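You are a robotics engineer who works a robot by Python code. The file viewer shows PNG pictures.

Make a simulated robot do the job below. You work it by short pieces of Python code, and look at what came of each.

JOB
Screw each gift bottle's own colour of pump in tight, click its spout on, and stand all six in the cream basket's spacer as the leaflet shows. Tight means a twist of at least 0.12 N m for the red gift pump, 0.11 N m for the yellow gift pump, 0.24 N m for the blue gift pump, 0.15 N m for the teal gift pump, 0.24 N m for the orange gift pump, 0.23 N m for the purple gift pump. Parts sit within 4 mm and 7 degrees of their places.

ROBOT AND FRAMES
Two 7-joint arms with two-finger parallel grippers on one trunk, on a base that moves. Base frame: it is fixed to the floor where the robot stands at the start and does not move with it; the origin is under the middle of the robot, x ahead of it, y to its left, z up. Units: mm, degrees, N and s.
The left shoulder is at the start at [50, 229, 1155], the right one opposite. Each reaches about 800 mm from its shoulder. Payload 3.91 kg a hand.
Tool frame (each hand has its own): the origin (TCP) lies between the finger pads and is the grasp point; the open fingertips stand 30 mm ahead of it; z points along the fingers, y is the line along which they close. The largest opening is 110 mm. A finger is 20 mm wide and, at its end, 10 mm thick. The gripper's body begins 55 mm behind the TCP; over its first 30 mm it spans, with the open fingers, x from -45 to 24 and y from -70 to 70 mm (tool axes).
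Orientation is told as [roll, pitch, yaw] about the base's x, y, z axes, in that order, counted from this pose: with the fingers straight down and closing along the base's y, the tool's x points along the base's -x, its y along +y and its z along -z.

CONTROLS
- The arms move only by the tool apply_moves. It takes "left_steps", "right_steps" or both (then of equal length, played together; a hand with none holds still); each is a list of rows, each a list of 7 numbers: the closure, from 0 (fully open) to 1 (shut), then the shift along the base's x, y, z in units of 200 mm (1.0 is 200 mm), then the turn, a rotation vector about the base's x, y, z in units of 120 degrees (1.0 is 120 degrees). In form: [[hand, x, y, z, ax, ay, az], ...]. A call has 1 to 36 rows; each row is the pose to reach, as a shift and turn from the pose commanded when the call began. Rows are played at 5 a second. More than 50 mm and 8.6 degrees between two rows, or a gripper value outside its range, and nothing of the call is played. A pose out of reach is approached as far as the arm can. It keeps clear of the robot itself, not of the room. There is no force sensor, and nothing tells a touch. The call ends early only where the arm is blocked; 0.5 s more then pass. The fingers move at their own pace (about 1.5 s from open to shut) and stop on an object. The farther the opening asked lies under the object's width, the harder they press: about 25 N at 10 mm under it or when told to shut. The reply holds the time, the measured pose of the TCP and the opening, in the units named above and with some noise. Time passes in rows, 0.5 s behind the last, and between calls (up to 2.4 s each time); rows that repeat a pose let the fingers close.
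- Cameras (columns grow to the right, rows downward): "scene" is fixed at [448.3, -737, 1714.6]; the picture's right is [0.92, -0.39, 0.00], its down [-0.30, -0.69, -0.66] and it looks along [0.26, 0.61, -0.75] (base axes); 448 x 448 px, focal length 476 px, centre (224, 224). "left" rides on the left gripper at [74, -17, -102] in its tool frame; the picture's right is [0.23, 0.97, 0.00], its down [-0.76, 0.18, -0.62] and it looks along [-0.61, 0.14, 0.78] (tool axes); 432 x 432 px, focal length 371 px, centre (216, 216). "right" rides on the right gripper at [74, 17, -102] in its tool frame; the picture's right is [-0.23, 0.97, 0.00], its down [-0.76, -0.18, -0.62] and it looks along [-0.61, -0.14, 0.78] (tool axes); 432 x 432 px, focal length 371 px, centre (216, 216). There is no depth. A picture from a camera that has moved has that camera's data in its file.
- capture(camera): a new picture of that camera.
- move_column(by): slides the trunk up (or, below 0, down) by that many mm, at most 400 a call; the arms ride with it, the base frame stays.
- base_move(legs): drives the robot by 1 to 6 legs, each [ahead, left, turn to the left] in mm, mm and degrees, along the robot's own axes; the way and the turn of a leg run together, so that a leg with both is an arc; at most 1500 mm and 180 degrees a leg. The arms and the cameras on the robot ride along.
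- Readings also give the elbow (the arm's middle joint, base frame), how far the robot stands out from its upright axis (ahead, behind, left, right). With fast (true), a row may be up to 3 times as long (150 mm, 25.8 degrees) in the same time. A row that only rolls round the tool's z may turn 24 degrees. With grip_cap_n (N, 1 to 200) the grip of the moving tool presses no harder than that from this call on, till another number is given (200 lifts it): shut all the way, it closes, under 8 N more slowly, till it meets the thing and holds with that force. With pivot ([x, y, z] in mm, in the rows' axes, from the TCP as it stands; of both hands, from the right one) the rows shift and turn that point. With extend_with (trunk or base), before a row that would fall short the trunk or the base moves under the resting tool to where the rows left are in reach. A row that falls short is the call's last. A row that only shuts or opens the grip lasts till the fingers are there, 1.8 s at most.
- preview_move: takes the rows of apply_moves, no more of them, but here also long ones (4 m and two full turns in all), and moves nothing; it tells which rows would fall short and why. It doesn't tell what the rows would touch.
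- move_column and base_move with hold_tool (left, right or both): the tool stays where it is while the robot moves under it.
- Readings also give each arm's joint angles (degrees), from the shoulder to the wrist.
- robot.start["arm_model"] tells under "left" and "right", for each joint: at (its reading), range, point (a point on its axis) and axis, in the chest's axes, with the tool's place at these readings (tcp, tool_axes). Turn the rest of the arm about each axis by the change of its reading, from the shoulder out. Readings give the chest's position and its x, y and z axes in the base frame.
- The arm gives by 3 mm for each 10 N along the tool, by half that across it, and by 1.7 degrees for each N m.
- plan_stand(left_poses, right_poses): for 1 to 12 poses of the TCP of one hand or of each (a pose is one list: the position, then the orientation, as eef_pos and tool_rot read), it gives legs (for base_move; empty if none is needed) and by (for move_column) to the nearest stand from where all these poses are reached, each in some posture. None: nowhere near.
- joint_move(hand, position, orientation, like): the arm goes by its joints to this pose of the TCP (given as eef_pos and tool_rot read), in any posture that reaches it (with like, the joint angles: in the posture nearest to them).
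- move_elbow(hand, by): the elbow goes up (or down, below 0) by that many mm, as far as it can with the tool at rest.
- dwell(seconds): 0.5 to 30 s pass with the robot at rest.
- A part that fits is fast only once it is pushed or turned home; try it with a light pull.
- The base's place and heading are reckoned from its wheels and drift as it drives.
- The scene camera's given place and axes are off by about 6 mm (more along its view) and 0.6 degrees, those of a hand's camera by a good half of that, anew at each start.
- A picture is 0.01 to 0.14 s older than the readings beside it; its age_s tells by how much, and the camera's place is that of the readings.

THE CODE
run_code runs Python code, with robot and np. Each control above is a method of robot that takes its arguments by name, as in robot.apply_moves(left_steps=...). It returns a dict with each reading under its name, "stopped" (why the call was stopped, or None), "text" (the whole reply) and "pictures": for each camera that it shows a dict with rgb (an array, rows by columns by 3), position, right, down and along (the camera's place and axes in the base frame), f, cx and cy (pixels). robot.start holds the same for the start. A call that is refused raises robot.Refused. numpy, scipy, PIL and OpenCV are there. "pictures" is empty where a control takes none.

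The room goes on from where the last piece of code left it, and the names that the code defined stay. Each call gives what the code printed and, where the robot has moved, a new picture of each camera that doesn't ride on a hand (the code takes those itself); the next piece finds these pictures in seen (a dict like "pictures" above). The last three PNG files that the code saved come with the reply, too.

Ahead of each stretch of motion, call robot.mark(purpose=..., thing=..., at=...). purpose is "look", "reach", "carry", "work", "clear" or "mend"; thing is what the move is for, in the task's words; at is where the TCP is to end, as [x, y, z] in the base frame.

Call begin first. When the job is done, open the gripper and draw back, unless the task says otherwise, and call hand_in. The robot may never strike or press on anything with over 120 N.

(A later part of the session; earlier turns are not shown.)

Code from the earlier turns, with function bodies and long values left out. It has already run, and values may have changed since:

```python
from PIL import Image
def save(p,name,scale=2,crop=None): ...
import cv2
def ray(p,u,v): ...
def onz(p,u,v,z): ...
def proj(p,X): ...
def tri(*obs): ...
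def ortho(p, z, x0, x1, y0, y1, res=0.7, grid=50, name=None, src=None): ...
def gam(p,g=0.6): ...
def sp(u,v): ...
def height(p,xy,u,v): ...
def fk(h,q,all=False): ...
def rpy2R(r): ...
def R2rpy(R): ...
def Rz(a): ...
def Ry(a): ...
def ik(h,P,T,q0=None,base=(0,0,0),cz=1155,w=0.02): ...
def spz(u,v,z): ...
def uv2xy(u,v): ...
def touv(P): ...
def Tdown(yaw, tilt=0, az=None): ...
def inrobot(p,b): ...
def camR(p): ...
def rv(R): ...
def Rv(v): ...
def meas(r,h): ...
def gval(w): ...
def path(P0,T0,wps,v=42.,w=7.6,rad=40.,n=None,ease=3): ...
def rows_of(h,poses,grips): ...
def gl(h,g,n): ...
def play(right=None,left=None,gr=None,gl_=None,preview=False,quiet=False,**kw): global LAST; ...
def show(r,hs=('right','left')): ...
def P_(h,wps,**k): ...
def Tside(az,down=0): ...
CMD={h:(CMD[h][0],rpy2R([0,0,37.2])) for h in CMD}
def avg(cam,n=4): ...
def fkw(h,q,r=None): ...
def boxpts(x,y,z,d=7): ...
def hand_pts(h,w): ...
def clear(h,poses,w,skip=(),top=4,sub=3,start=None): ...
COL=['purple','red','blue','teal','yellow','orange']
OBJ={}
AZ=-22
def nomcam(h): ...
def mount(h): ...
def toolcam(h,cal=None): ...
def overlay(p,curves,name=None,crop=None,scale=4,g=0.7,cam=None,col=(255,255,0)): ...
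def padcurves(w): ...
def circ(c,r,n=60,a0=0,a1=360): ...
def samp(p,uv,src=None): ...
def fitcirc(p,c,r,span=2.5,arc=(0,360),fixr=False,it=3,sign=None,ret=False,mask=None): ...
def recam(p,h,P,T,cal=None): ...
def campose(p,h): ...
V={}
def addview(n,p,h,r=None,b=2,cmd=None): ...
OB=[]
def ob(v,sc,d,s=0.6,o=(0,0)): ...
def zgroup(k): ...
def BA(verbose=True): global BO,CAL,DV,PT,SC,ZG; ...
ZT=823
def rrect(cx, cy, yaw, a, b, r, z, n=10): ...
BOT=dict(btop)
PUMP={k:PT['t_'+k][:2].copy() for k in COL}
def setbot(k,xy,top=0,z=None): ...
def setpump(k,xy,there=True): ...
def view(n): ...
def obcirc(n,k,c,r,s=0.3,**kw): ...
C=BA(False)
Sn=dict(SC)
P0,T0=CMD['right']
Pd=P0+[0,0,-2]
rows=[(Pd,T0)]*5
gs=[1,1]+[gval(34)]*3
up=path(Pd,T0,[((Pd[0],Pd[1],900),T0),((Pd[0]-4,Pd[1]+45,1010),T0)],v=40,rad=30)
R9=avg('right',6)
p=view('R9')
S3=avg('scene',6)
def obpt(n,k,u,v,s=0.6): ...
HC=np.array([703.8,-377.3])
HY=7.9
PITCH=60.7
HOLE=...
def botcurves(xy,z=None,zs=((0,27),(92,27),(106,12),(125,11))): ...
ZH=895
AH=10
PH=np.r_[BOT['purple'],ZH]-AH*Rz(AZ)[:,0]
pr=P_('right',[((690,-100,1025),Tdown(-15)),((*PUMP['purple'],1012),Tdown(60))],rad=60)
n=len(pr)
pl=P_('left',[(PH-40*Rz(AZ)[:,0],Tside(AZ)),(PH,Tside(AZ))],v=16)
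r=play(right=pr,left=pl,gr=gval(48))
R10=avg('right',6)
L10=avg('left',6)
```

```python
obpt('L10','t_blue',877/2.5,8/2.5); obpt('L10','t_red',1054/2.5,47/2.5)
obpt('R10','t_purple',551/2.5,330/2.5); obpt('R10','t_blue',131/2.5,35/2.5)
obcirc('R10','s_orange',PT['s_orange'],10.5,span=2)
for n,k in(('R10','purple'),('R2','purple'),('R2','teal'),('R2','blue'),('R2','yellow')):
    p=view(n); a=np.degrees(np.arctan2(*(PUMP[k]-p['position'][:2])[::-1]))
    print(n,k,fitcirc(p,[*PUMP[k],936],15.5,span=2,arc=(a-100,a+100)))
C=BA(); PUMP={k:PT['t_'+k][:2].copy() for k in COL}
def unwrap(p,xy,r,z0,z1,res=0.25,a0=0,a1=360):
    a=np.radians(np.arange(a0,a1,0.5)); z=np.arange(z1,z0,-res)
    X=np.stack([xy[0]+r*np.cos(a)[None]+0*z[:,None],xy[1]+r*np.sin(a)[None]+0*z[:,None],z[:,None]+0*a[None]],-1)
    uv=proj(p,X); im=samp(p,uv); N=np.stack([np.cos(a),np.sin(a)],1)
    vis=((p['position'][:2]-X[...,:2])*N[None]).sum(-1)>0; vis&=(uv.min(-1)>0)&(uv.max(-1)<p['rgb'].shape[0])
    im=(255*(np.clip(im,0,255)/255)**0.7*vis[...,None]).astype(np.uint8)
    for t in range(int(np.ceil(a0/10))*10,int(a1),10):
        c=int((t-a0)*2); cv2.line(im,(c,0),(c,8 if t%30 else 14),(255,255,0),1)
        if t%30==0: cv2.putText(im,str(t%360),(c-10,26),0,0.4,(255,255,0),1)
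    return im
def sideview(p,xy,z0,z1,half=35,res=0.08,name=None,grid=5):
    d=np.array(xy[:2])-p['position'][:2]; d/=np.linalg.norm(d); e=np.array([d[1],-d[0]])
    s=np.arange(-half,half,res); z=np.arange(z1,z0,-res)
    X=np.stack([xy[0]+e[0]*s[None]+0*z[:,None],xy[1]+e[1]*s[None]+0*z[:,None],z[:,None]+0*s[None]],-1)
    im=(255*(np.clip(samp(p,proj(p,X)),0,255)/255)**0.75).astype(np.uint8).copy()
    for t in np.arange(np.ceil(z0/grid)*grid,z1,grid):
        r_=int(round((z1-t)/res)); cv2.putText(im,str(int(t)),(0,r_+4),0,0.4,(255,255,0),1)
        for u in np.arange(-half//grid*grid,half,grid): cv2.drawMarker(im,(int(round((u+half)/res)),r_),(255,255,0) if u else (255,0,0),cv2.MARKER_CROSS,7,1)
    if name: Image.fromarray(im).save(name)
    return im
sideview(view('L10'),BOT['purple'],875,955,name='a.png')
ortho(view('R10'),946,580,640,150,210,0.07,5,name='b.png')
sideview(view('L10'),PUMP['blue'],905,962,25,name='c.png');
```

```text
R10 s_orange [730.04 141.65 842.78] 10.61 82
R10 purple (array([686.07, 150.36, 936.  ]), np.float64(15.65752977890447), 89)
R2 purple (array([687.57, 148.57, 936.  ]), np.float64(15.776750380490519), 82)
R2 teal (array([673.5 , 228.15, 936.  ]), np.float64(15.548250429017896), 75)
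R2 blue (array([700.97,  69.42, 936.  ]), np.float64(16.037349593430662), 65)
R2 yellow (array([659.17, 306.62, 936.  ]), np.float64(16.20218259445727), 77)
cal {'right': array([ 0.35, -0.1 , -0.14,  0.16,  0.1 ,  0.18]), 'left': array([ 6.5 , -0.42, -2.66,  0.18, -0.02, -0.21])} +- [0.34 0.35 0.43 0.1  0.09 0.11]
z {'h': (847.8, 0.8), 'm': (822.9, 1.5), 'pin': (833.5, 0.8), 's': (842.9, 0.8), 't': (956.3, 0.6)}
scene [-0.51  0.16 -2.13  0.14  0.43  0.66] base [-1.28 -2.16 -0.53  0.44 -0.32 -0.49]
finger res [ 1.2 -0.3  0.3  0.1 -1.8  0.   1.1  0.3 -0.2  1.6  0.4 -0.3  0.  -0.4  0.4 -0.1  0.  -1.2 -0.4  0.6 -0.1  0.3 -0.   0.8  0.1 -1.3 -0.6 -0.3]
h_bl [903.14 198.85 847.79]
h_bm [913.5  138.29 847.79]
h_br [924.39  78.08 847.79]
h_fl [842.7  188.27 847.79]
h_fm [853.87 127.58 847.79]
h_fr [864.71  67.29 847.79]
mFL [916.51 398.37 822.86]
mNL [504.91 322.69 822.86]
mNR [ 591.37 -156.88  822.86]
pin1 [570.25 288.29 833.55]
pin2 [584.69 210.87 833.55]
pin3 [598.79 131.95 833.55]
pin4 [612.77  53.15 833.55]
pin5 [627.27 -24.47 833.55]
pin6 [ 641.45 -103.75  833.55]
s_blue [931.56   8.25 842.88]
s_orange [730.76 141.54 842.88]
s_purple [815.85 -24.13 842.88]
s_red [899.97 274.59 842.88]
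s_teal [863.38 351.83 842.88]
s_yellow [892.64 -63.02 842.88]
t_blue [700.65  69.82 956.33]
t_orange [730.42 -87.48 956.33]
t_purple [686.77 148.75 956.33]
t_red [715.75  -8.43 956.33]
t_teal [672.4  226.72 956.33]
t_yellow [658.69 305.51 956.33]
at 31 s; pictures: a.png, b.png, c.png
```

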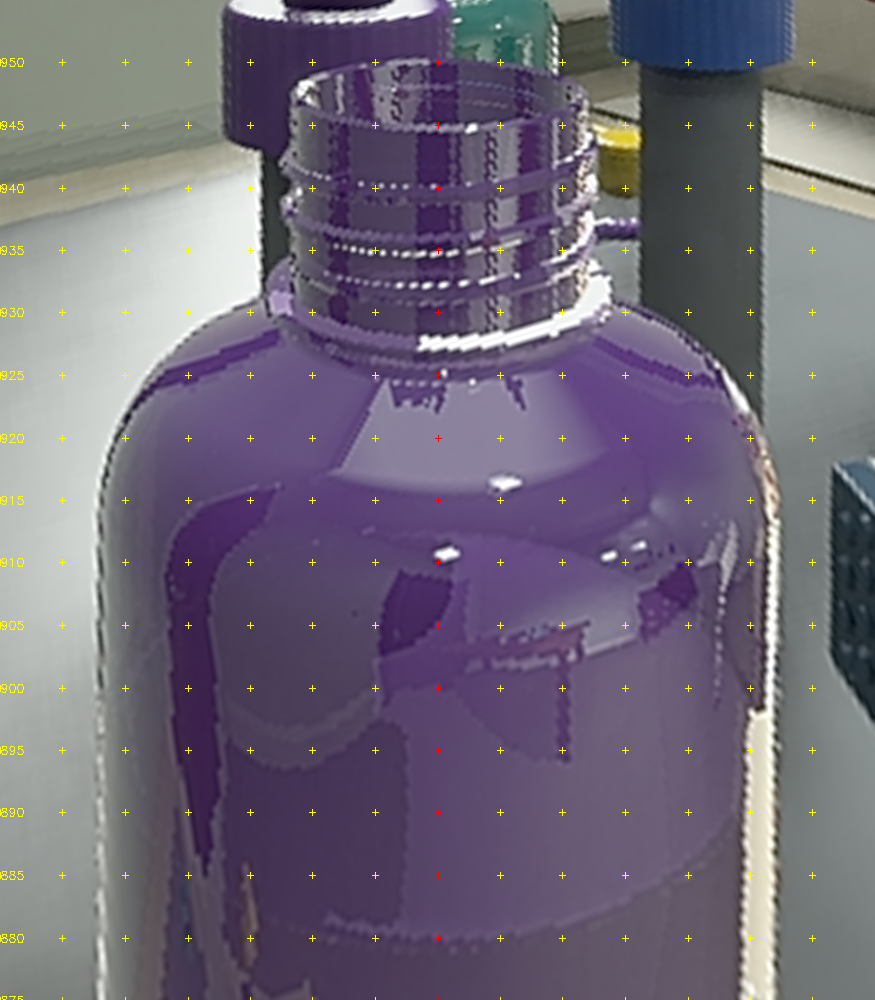

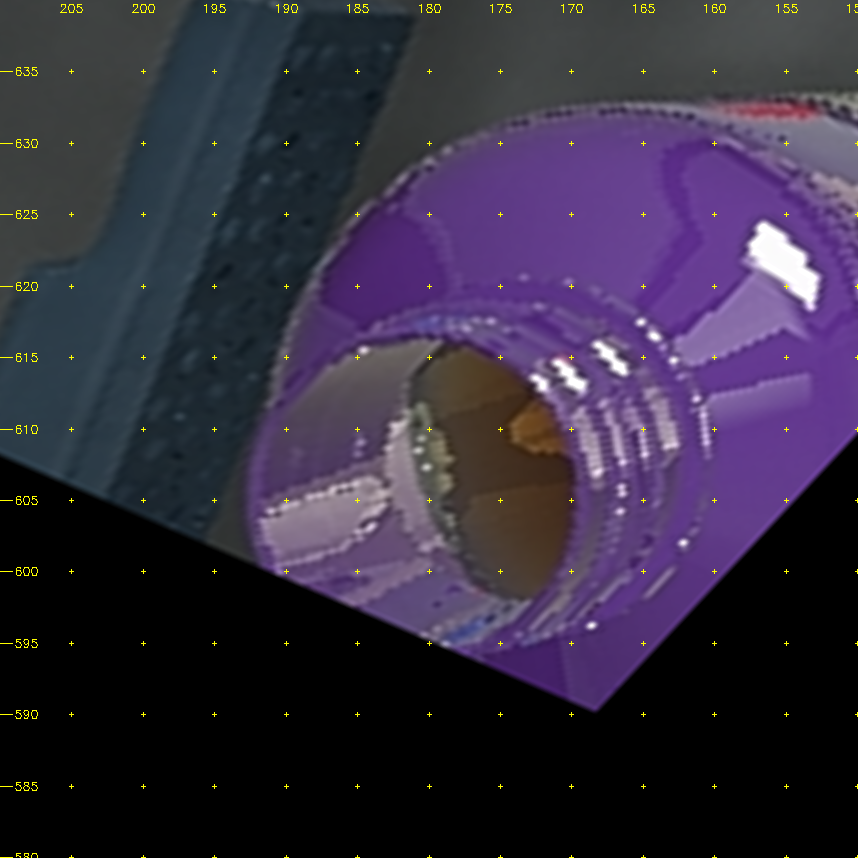

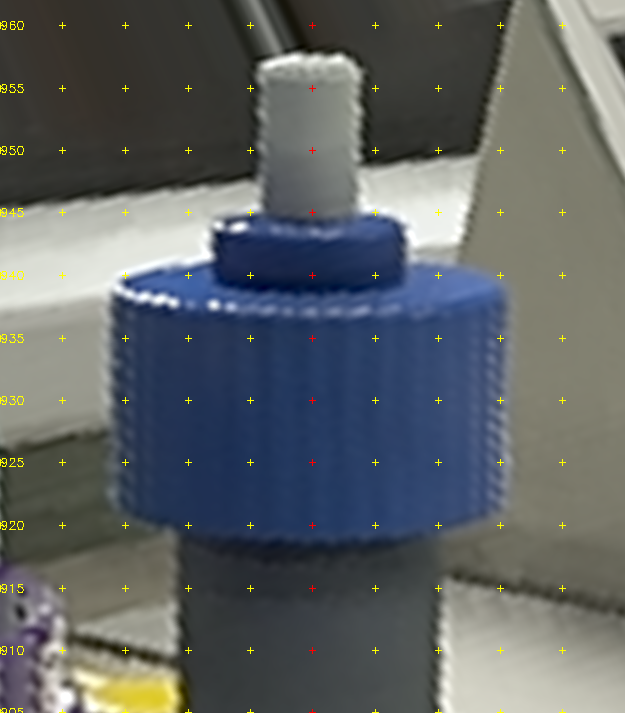

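```python
BOT['purple']=np.array([605.6,180.3]); setbot('purple',BOT['purple'])
def setpump(k,xy,there=True): OBJ['p_'+k]=[(*xy,10.6,ZT,ZT+102)]+([(*xy,16,ZT+99,ZT+117),(*xy,5,ZT+115,ZT+134)] if there else [])
for k in COL: setpump(k,PUMP[k])
Pp=np.array([686.7,148.8,953.]); YP=60
pr=P_('right',[(Pp,Tdown(YP))],v=20); clear('right',pr,48,skip=('p_purple',)); print(len(pr))
r=play(right=pr,gl_=1.0)
R11=avg('right',4); addview('R11',R11,'right',r,cmd=CMD['right'])
tcR=toolcam('right')
def inhand(p,z,r0,h='right',arc=None,span=2.5,c0=(0,0)):
    # fit a circle square to the tool axis at tool depth z; returns tool x,y
    q=dict(p); t=toolcam(h); F=np.diag([1.,-1,-1])
    for k in('position','right','down','along'): q[k]=F@t[k]
    c,rr,m=fitcirc(q,[c0[0],-c0[1],-z],r0,span=span,arc=arc or (0,360)); return np.array([c[0],-c[1]]),round(float(rr),2),m
print(inhand(R11,13.5,15.7,arc=(-70,250)),inhand(R11,-4,4,span=2))
overlay(R11,[circ([0,0,13.5],15.7),circ([0,0,-4],4),circ([0,0,31],15.7)],'r.png',(100,60,340,300),4,0.7,tcR)
```

```text
right clear: [('b_purple', (24.7, 'finger', 4)), ('p_teal', (34.4, 'finger', 4)), ('p_blue', (35.5, 'finger', 4)), ('b_teal', (48.4, 'finger', 4))]
5
["left joints allow a turn about the tool's z of: [130.0, -110.0]", "right joints allow a turn about the tool's z of: [320.0, -20.0]"]
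t=32.4 right pos [686.  148.8 951. ] rot [-0.1, 0.3, 60.0] w 48.3 dP [-0.7  0.  -2. ] dR [-0.31  0.06  0.  ] q [81.9, 69.5, -83.3, 120.6, -92.9, 90.9, -152.0] elbow [654.9, -148.6, 1138.8] chestz 1154.9
t=32.4 left pos [597.6 182.5 894.8] rot [-116.7, 89.9, 41.3] w 52.9 dP [ 0.07 -0.75 -0.2 ] dR [ 0.07 -0.08 -0.  ] q [39.9, 7.7, -94.8, 100.3, -52.5, -36.1, -88.3] elbow [248.9, 502.3, 917.0] chestz 1154.9
(array([0.56, 0.06]), 15.48, 73) (array([1.24, 0.19]), 4.06, 75)
at 32 s; pictures: scene, r.png
```

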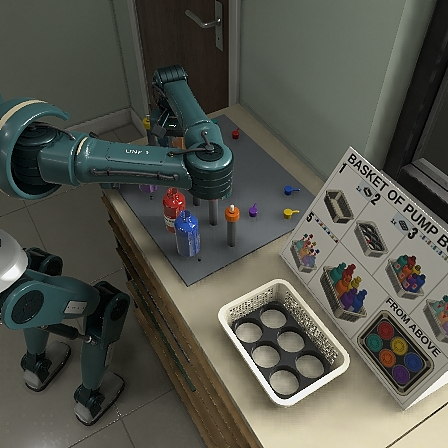

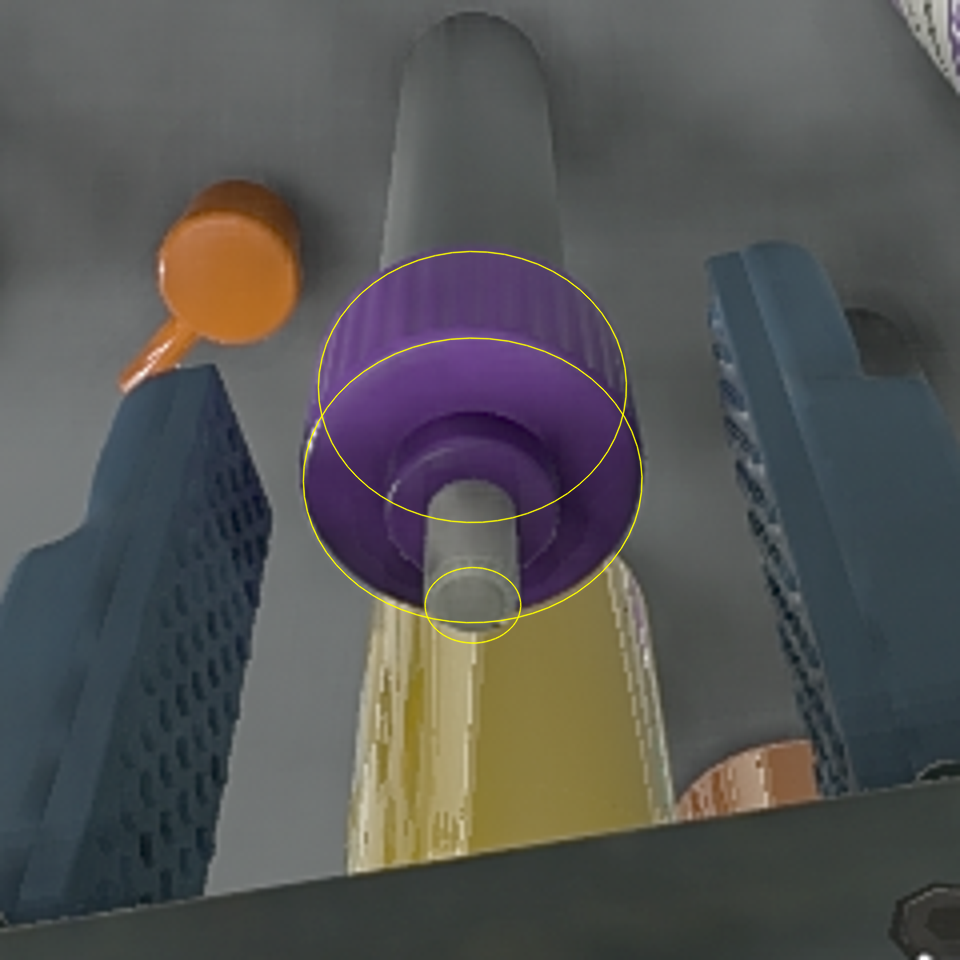

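```python
robot.mark(purpose='carry',thing='purple gift pump',at=[*BOT['purple'],1085])
YS=96
pr=[CMD['right']]+P_('right',[(Pp+[0,0,137],Tdown(YP)),((*BOT['purple'],1088),Tdown(YS))],v=36,rad=24); print(len(pr)); play(right=pr,preview=True)
r=play(right=pr[:1],gr=1.0,grip_cap_n=15)
assert 27<r['right_grip_width']<33
r=play(right=pr[1:])
R12=avg('right',6); addview('R12',R12,'right',r,cmd=CMD['right']); L12=avg('left',6); addview('L12',L12,'left',r,cmd=CMD['left'])
print(inhand(R12,13.5,15.7,arc=(-70,250)),inhand(R12,-4,4,span=2))
overlay(view('R12'),[circ([*BOT['purple'],947.5],11.8)],'r.png',(100,0,340,300),4,0.7)
overlay(view('L12'),[circ([*BOT['purple'],947.5],11.8)],'l.png',(100,0,400,220),4,0.7)
```

```text
12
every row is in reach
["right joints allow a turn about the tool's z of: [320.0, -20.0]"]
t=33.6 right pos [686.  148.8 951.1] rot [-0.1, 0.3, 60.0] w 31.4 dP [-0.7  0.  -1.9] dR [-0.31  0.06  0.  ] q [81.9, 69.5, -83.3, 120.6, -92.9, 90.9, -152.0] elbow [654.9, -148.6, 1138.8] chestz 1154.9
["right joints allow a turn about the tool's z of: [340.0, 0.0]"]
t=36.2 right pos [ 605.   182.6 1088.3] rot [0.0, -0.2, 96.2] w 31.4 dP [-0.6  2.3  0.3] dR [0.2  0.02 0.2 ] q [98.6, 58.3, -72.6, 126.4, -71.1, 106.7, -167.4] elbow [677.3, -97.5, 1182.6] chestz 1152.0
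(array([0.58, 0.33]), 15.47, 64) (array([1.29, 0.4 ]), 4.03, 79)
at 36 s; pictures: scene, r.png, l.png
```

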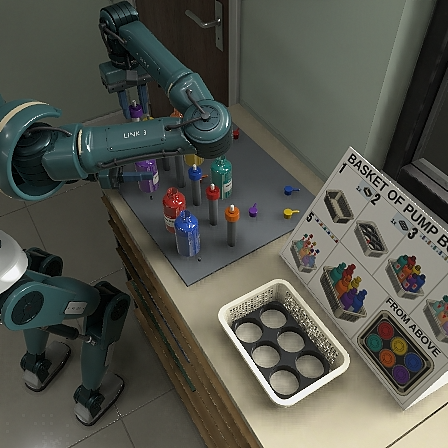

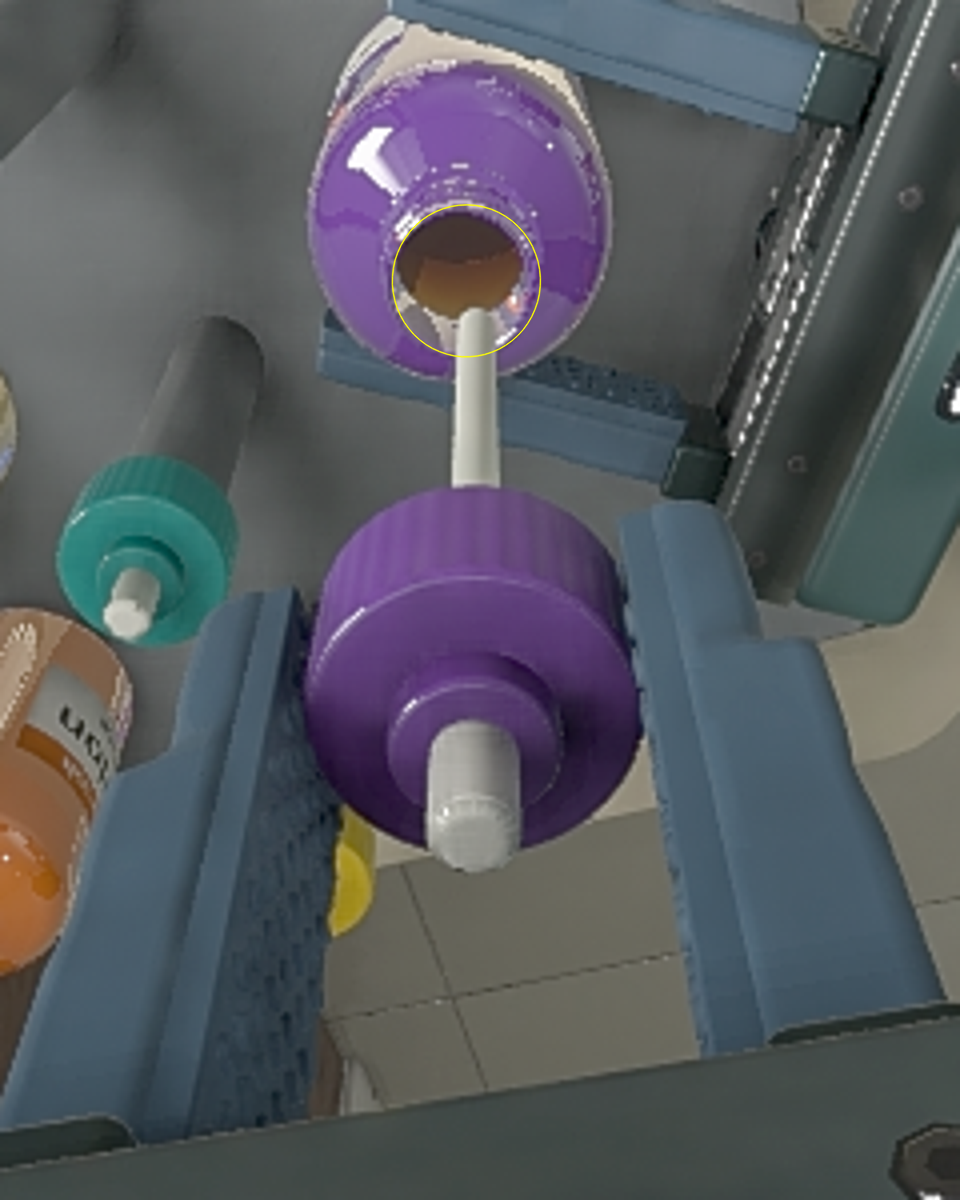

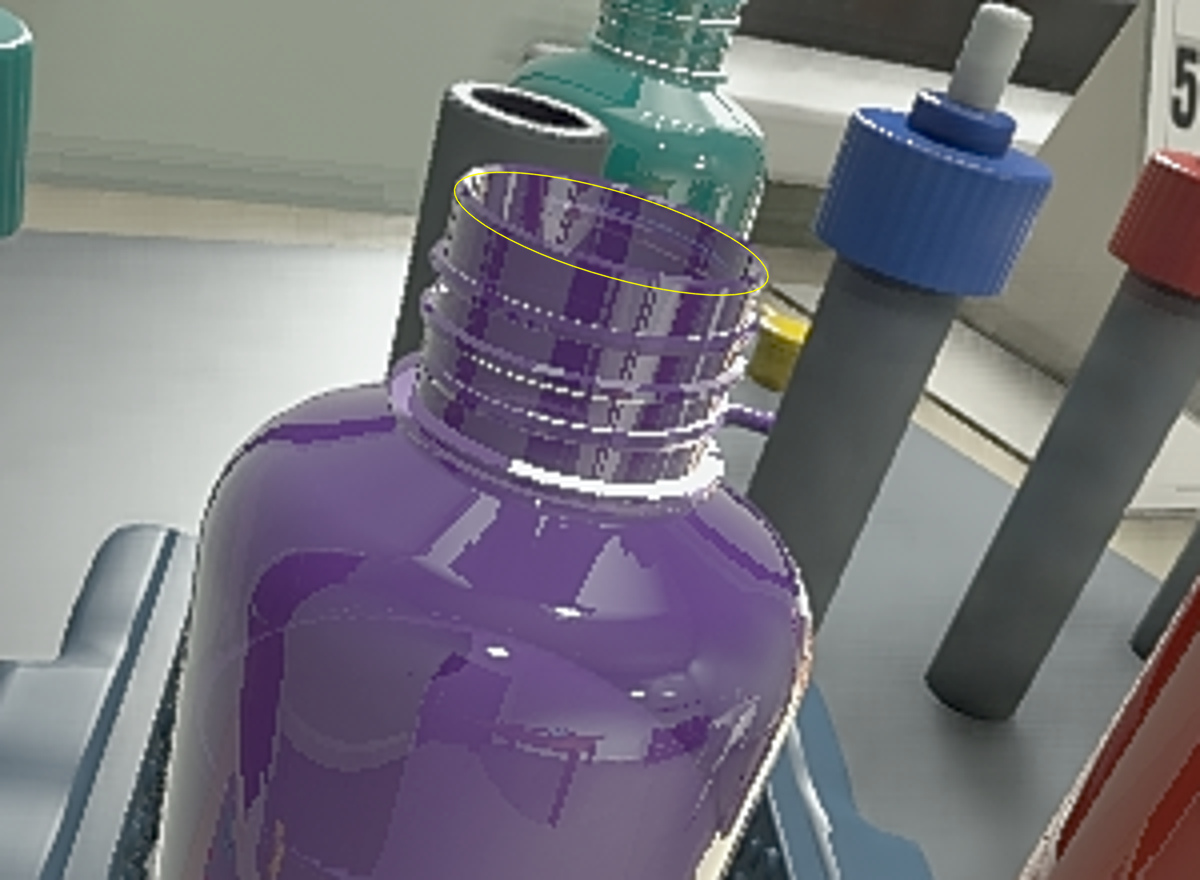

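```python
p=view('R12'); print(p['P'],R2rpy(p['T']), campose(R12,'right')[0])
a=np.degrees(np.arctan2(*(BOT['purple']-p['position'][:2])[::-1]))
c,rr,m=fitcirc(p,[*BOT['purple'],917],26.7,span=2.5,arc=(a-100,a+100)); print(c,rr,m)
ims=[ortho(p,z,575,635,150,210,0.08,5) for z in(917,947.5)]
Image.fromarray(np.hstack(ims)).save('a.png')
o,d=ray(tcR,100+475/4,312/4); print('tube tip if on axis',o+d*((0.6+2.2-o[0])/d[0]))
```

```text
[ 604.97  181.37 1088.12] [ 0.   -0.09 96.13] [ 604.32  181.22 1088.07]
[606.84 180.93 917.  ] 26.794895937782368 74
tube tip if on axis [  2.8    1.18 121.33]
at 36 s; pictures: a.png
```

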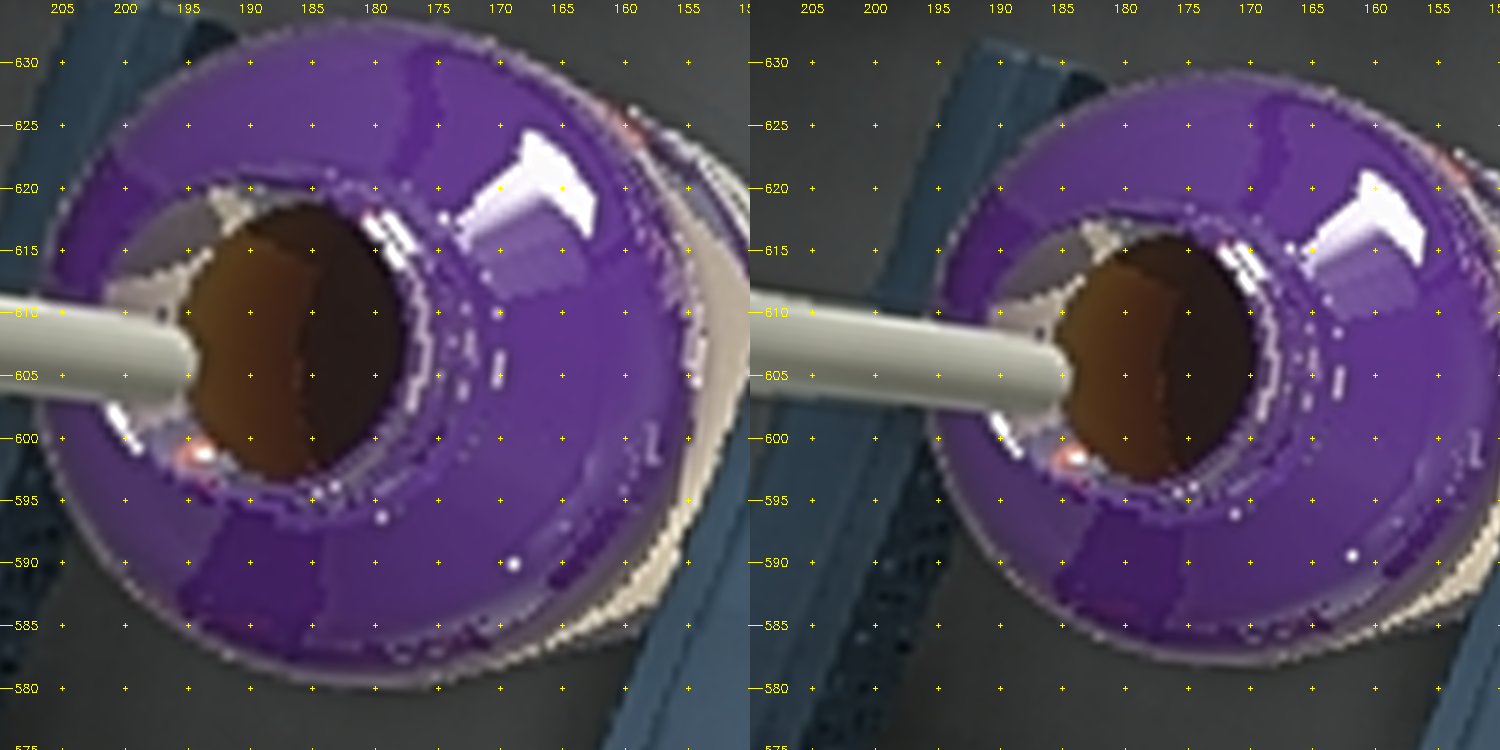

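```python
Pc=CMD['right'][0]+[1.7,-0.7,0]; WX=Pc[:2].copy(); print(WX)
r=play(right=P_('right',[((*WX,1070),Tdown(YS)),((*WX,982),Tdown(YS))],v=30,rad=10))
R13=avg('right',4); addview('R13',R13,'right',r,cmd=CMD['right']); L13=avg('left',6)
def Lview(L): return recam(L,'left',*V['L12'][2:4])
sideview(Lview(L13),(606.6,180.4),915,965,30,0.06,'a.png')
overlay(view('R13'),[circ([606.6,180.4,917],26.7)],'r.png',(100,30,340,270),4,0.7); print(view('R13')['P'])
```

```text
[607.3 179.6]
["right joints allow a turn about the tool's z of: [340.0, 0.0]"]
t=37.8 right pos [607.  180.5 980.4] rot [-0.1, -0.1, 96.1] w 31.4 dP [-0.3  0.9 -1.6] dR [ 0.11 -0.09  0.1 ] q [84.1, 62.0, -80.1, 131.7, -89.0, 95.2, -169.4] elbow [674.0, -111.7, 1141.9] chestz 1156.6
[606.69 180.2  981.33]
at 38 s; pictures: scene, a.png, r.png
```

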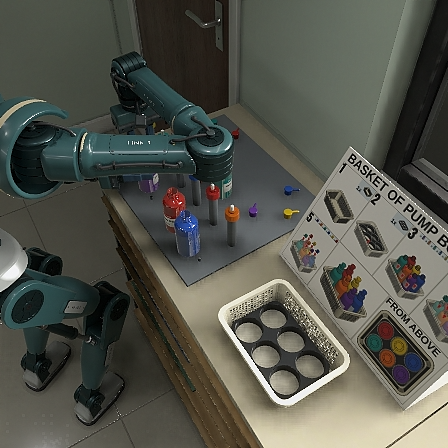

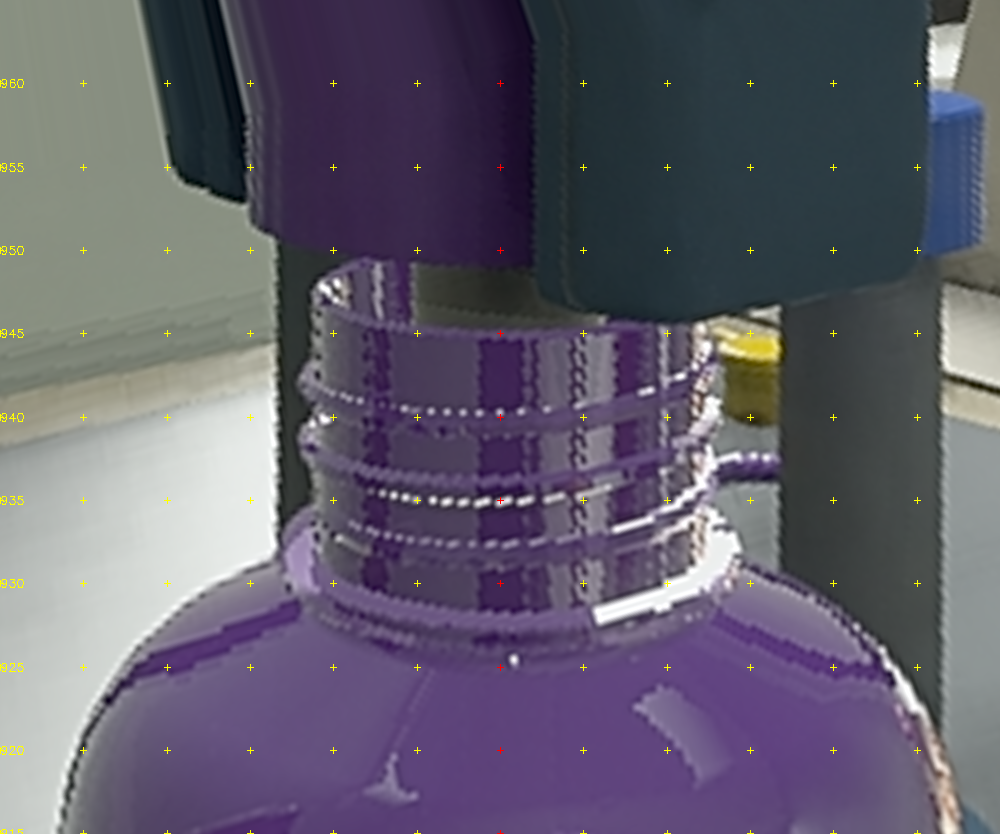

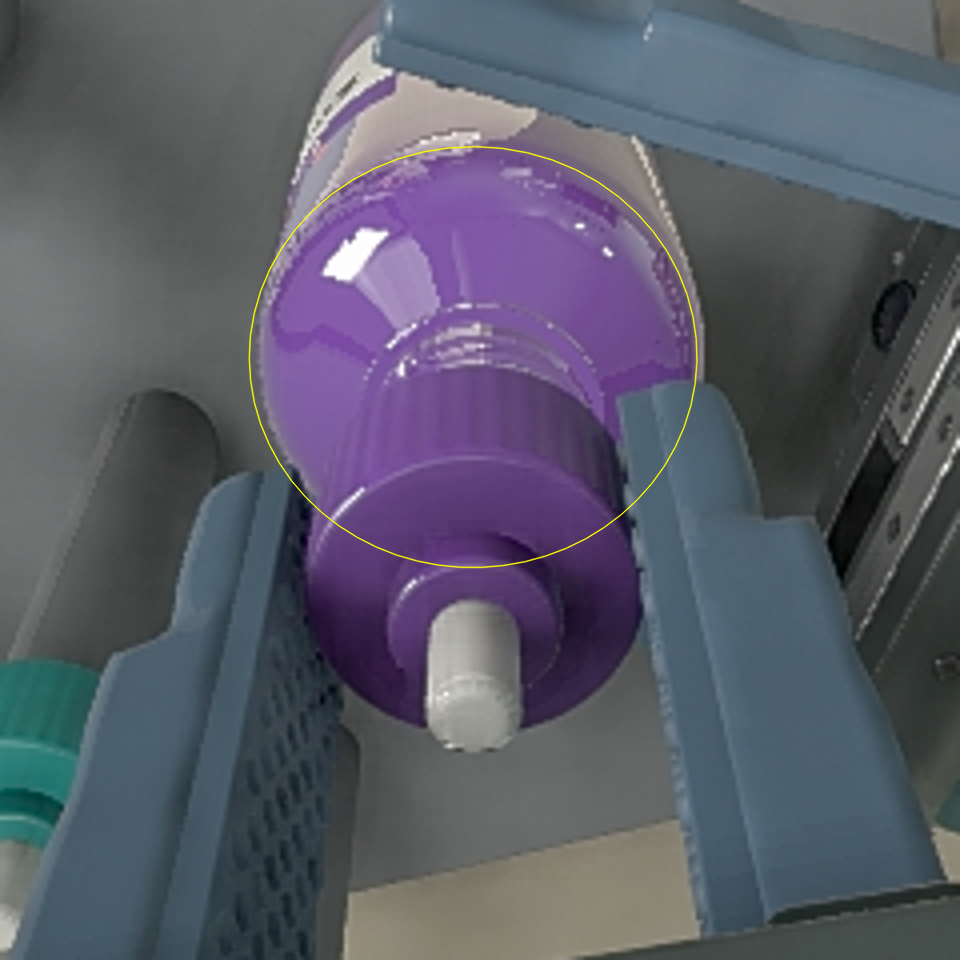

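```python
WX=WX+[-0.8,0.2]
r=play(right=P_('right',[((*WX,968),Tdown(YS))],v=6))
def look(tag=''):
    global Ln,Rn
    Ln=avg('left',4); Rn=avg('right',3)
    print('cam pose',campose(Rn,'right')[0],R2rpy(campose(Rn,'right')[1]),'inhand',inhand(Rn,13.5,15.7,arc=(-70,250)),inhand(Rn,-4,4,span=2))
    a=sideview(Lview(Ln),(606.6,180.4),915,965,30,0.07); b=overlay(Rn,[],None,(120,60,320,260),a.shape[0]/200,0.7)
    Image.fromarray(np.hstack([a,b[:a.shape[0]]]) if b.shape[0]>=a.shape[0] else np.hstack([a[:b.shape[0]],b])).save(f'k{tag}.png')
look()
```

```text
["right joints allow a turn about the tool's z of: [340.0, 0.0]"]
t=38.9 right pos [605.4 180.9 966.9] rot [-0.1, -0.1, 96.0] w 31.4 dP [-1.1  1.1 -1.1] dR [ 0.11 -0.09 -0.  ] q [82.3, 62.0, -81.2, 131.8, -91.3, 93.8, -169.4] elbow [670.9, -114.1, 1136.1] chestz 1156.7
cam pose [606.05 180.85 969.42] [ 0.06 -0.03 96.09] inhand (array([0.46, 0.33]), 15.33, 76) (array([1.1 , 0.42]), 4.02, 75)
at 39 s; pictures: scene, k.png
```

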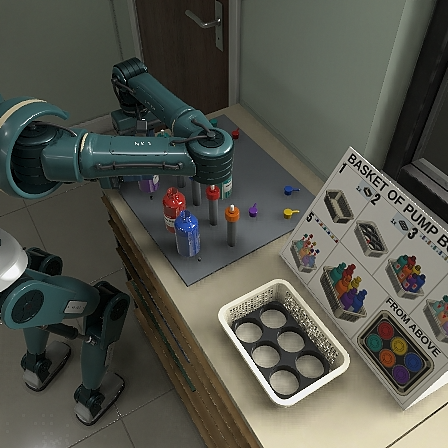

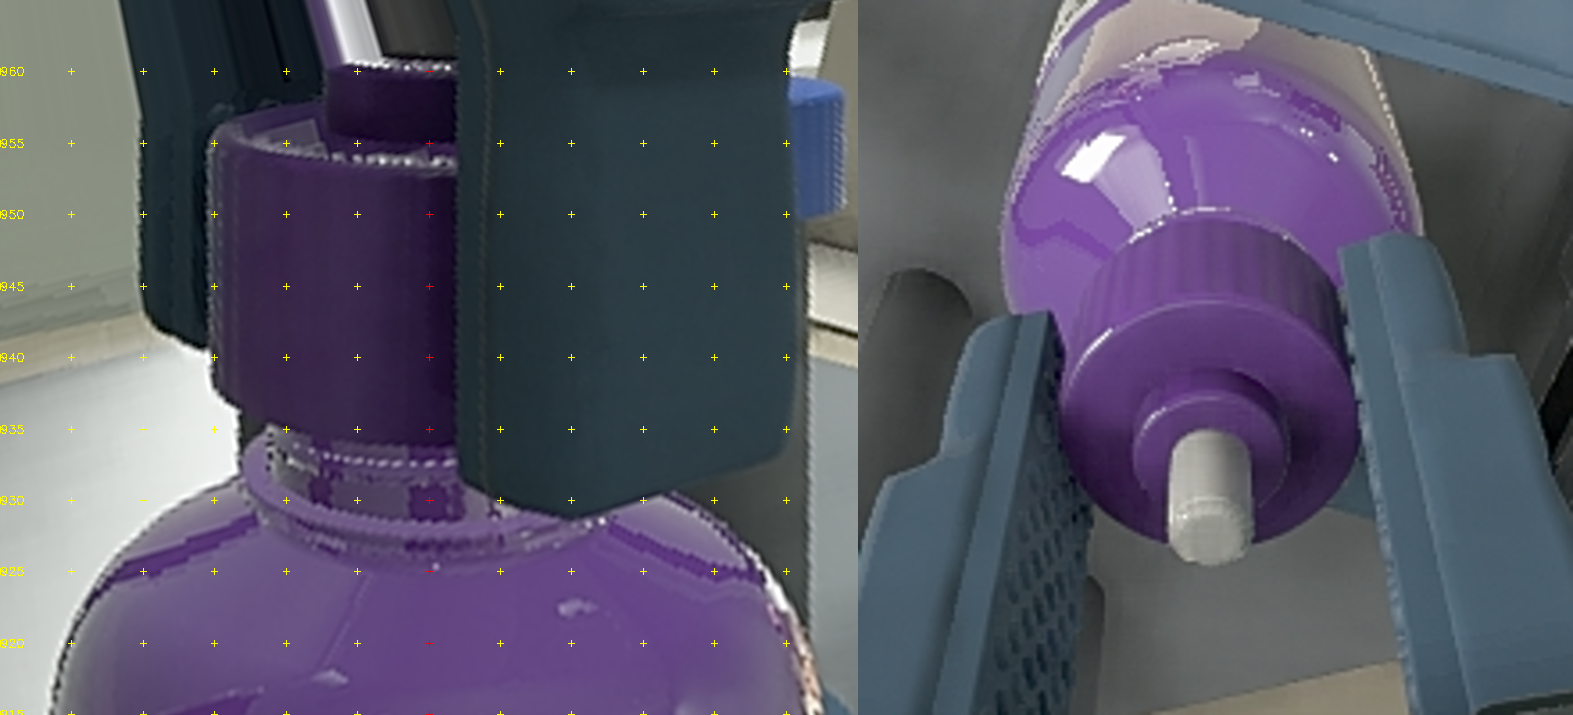

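```python
robot.mark(purpose='work',thing='purple gift pump',at=[*WX,962])
def collar_z(L,xy=(606.6,180.4),zs=(945,963)):
    # height of the collar's top front edge (bright line) seen by the left camera
    p=Lview(L); d=np.array(xy)-p['position'][:2]; a0=np.degrees(np.arctan2(-d[1],-d[0]))
    z=np.arange(zs[0],zs[1],0.05); a=np.radians(a0+np.linspace(-40,0,15))
    X=np.stack([xy[0]+15.4*np.cos(a)[None]+0*z[:,None],xy[1]+15.4*np.sin(a)[None]+0*z[:,None],z[:,None]+0*a[None]],-1)
    I=samp(p,proj(p,X)).mean((1,2)); return z[I.argmax()].round(2)
z0=collar_z(Ln)
r=play(right=P_('right',[((*WX,965.5),Tdown(YS))],v=3))
look(); print(z0,collar_z(Ln))
```

```text
["right joints allow a turn about the tool's z of: [340.0, 0.0]"]
t=39.6 right pos [605.1 181.  966.8] rot [-0.2, -0.1, 96.1] w 31.0 dP [-1.4  1.2  1.3] dR [ 0.12 -0.19  0.1 ] q [82.3, 61.9, -81.2, 131.9, -91.5, 93.8, -169.3] elbow [670.9, -114.1, 1136.1] chestz 1156.7
cam pose [605.81 180.95 969.33] [-0.05 -0.02 96.11] inhand (array([0.5 , 0.31]), 15.36, 75) (array([1.09, 0.41]), 4.03, 78)
956.75 956.75
at 40 s; pictures: scene, k.png
```

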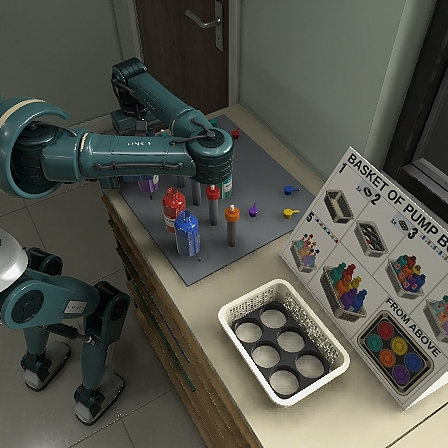

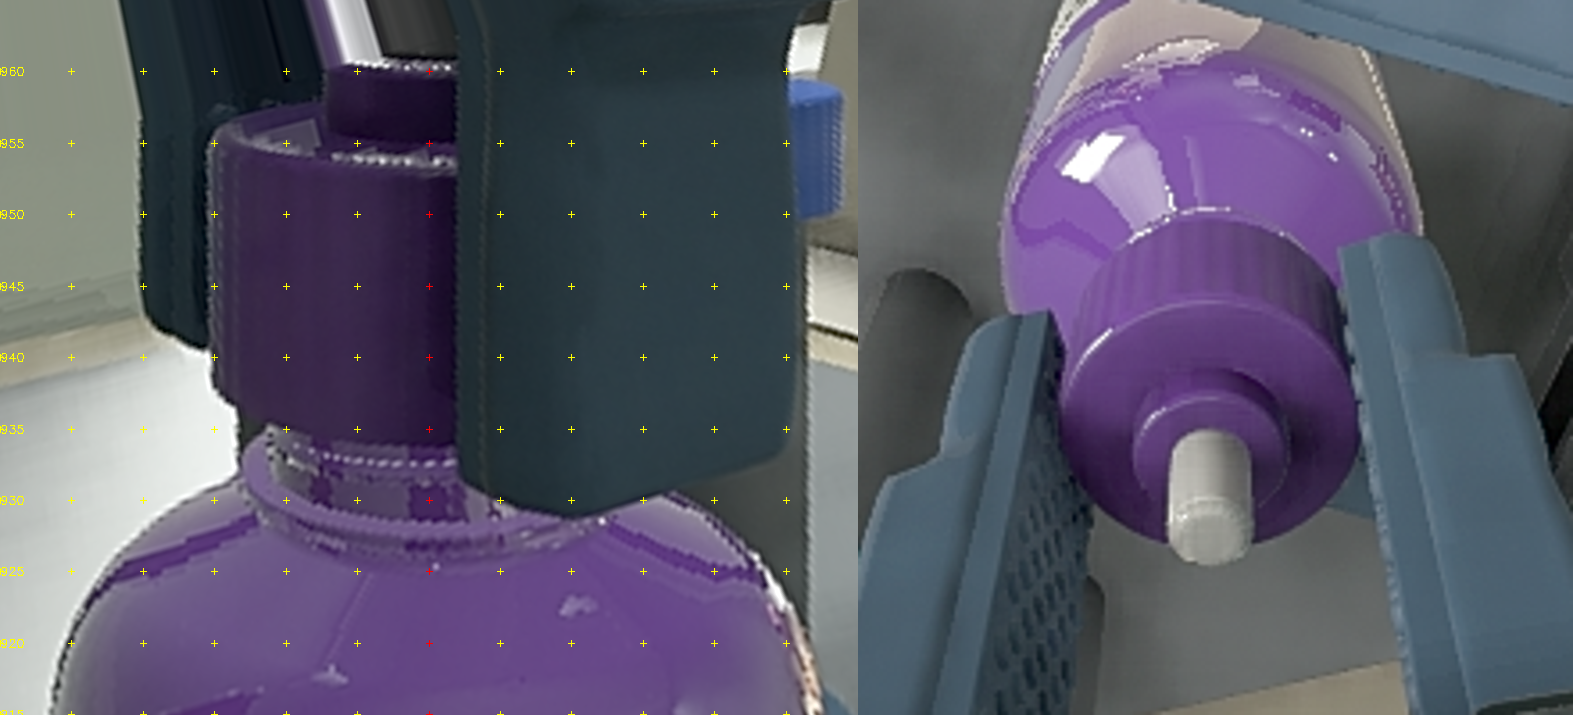

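```python
def roll(y0,y1,z0,z1,xy=None,step=22.):
    xy=WX if xy is None else xy
    n=int(np.ceil(abs(y1-y0)/step))+1; w=np.ones(n); w[0]=w[-1]=0.55
    s=np.cumsum(w)/w.sum()
    return [(np.array([*xy,z0+(z1-z0)*t]),Tdown(y0+(y1-y0)*t)) for t in s]
pr=roll(YS,YS-180,965.5,964.3)
try:
    r=play(right=pr)
except robot.Refused as e:
    print('refused',e)
    r=play(right=roll(YS,YS-180,965.5,965.5))
show(r,['left']); look(); print(collar_z(Ln))
```

```text
["right joints allow a turn about the tool's z of: [160.0, -180.0]"]
t=42.0 right pos [606.9 178.8 966. ] rot [-0.1, 0.0, -83.9] w 31.1 dP [ 0.4 -1.   1.7] dR [-0.01  0.1   0.1 ] q [81.4, 62.1, -80.3, 131.8, -91.4, 94.3, 10.3] elbow [674.0, -113.4, 1133.2] chestz 1155.1
t=42.0 left pos [597.7 182.7 894.7] rot [-151.7, 89.8, 6.2] w 52.9 dP [ 0.17 -0.55 -0.3 ] dR [ 0.02 -0.2  -0.1 ] q [39.7, 7.8, -94.7, 100.1, -53.0, -35.8, -87.9] elbow [251.3, 503.4, 915.8] chestz 1155.1
cam pose [604.97 179.56 966.01] [ -0.27   0.06 -83.98] inhand (array([0.5, 0.3]), 15.46, 65) (array([0.6 , 0.65]), 3.64, 76)
954.9
at 42 s; pictures: scene, k.png
```

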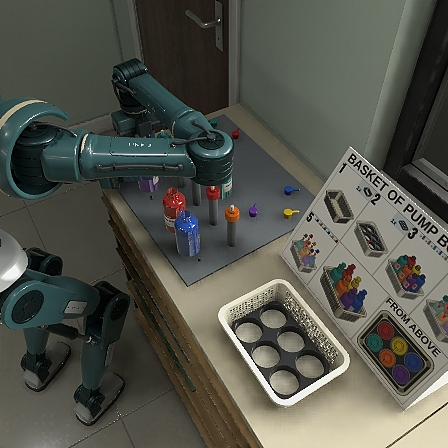

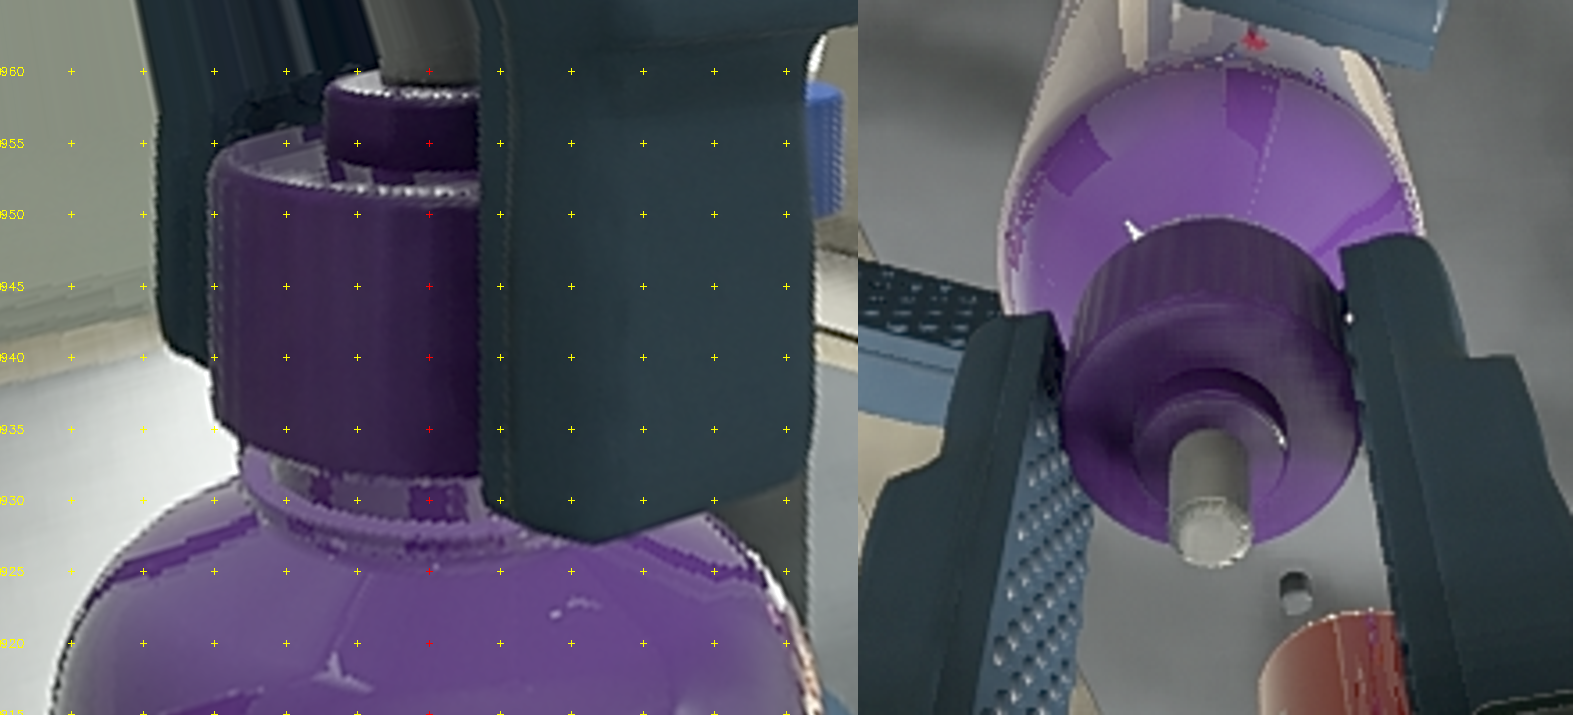

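```python
r=play(right=roll(YS-180,YS-338,964.3,962.8))
show(r,['left']); look(); print(collar_z(Ln))
```

```text
["right joints allow a turn about the tool's z of: [0.0, -340.0]"]
t=44.2 right pos [605.8 179.4 964.2] rot [0.0, -0.2, 118.3] w 31.1 dP [-0.7 -0.4  1.4] dR [0.18 0.09 0.3 ] q [81.9, 62.2, -80.7, 132.0, -91.4, 93.8, 168.3] elbow [672.6, -112.8, 1132.4] chestz 1151.1
t=44.2 left pos [597.9 182.4 894.8] rot [-92.0, 89.7, 66.0] w 52.9 dP [ 0.37 -0.85 -0.2 ] dR [ 0.27 -0.12 -0.  ] q [40.2, 7.7, -94.8, 100.5, -51.7, -36.3, -88.8] elbow [253.7, 502.2, 915.1] chestz 1151.1
cam pose [606.27 179.83 965.18] [ -0.03  -0.13 118.33] inhand (array([0.71, 0.47]), 15.64, 59) (array([1.05, 0.44]), 4.05, 78)
953.3
at 44 s; pictures: scene, k.png
```

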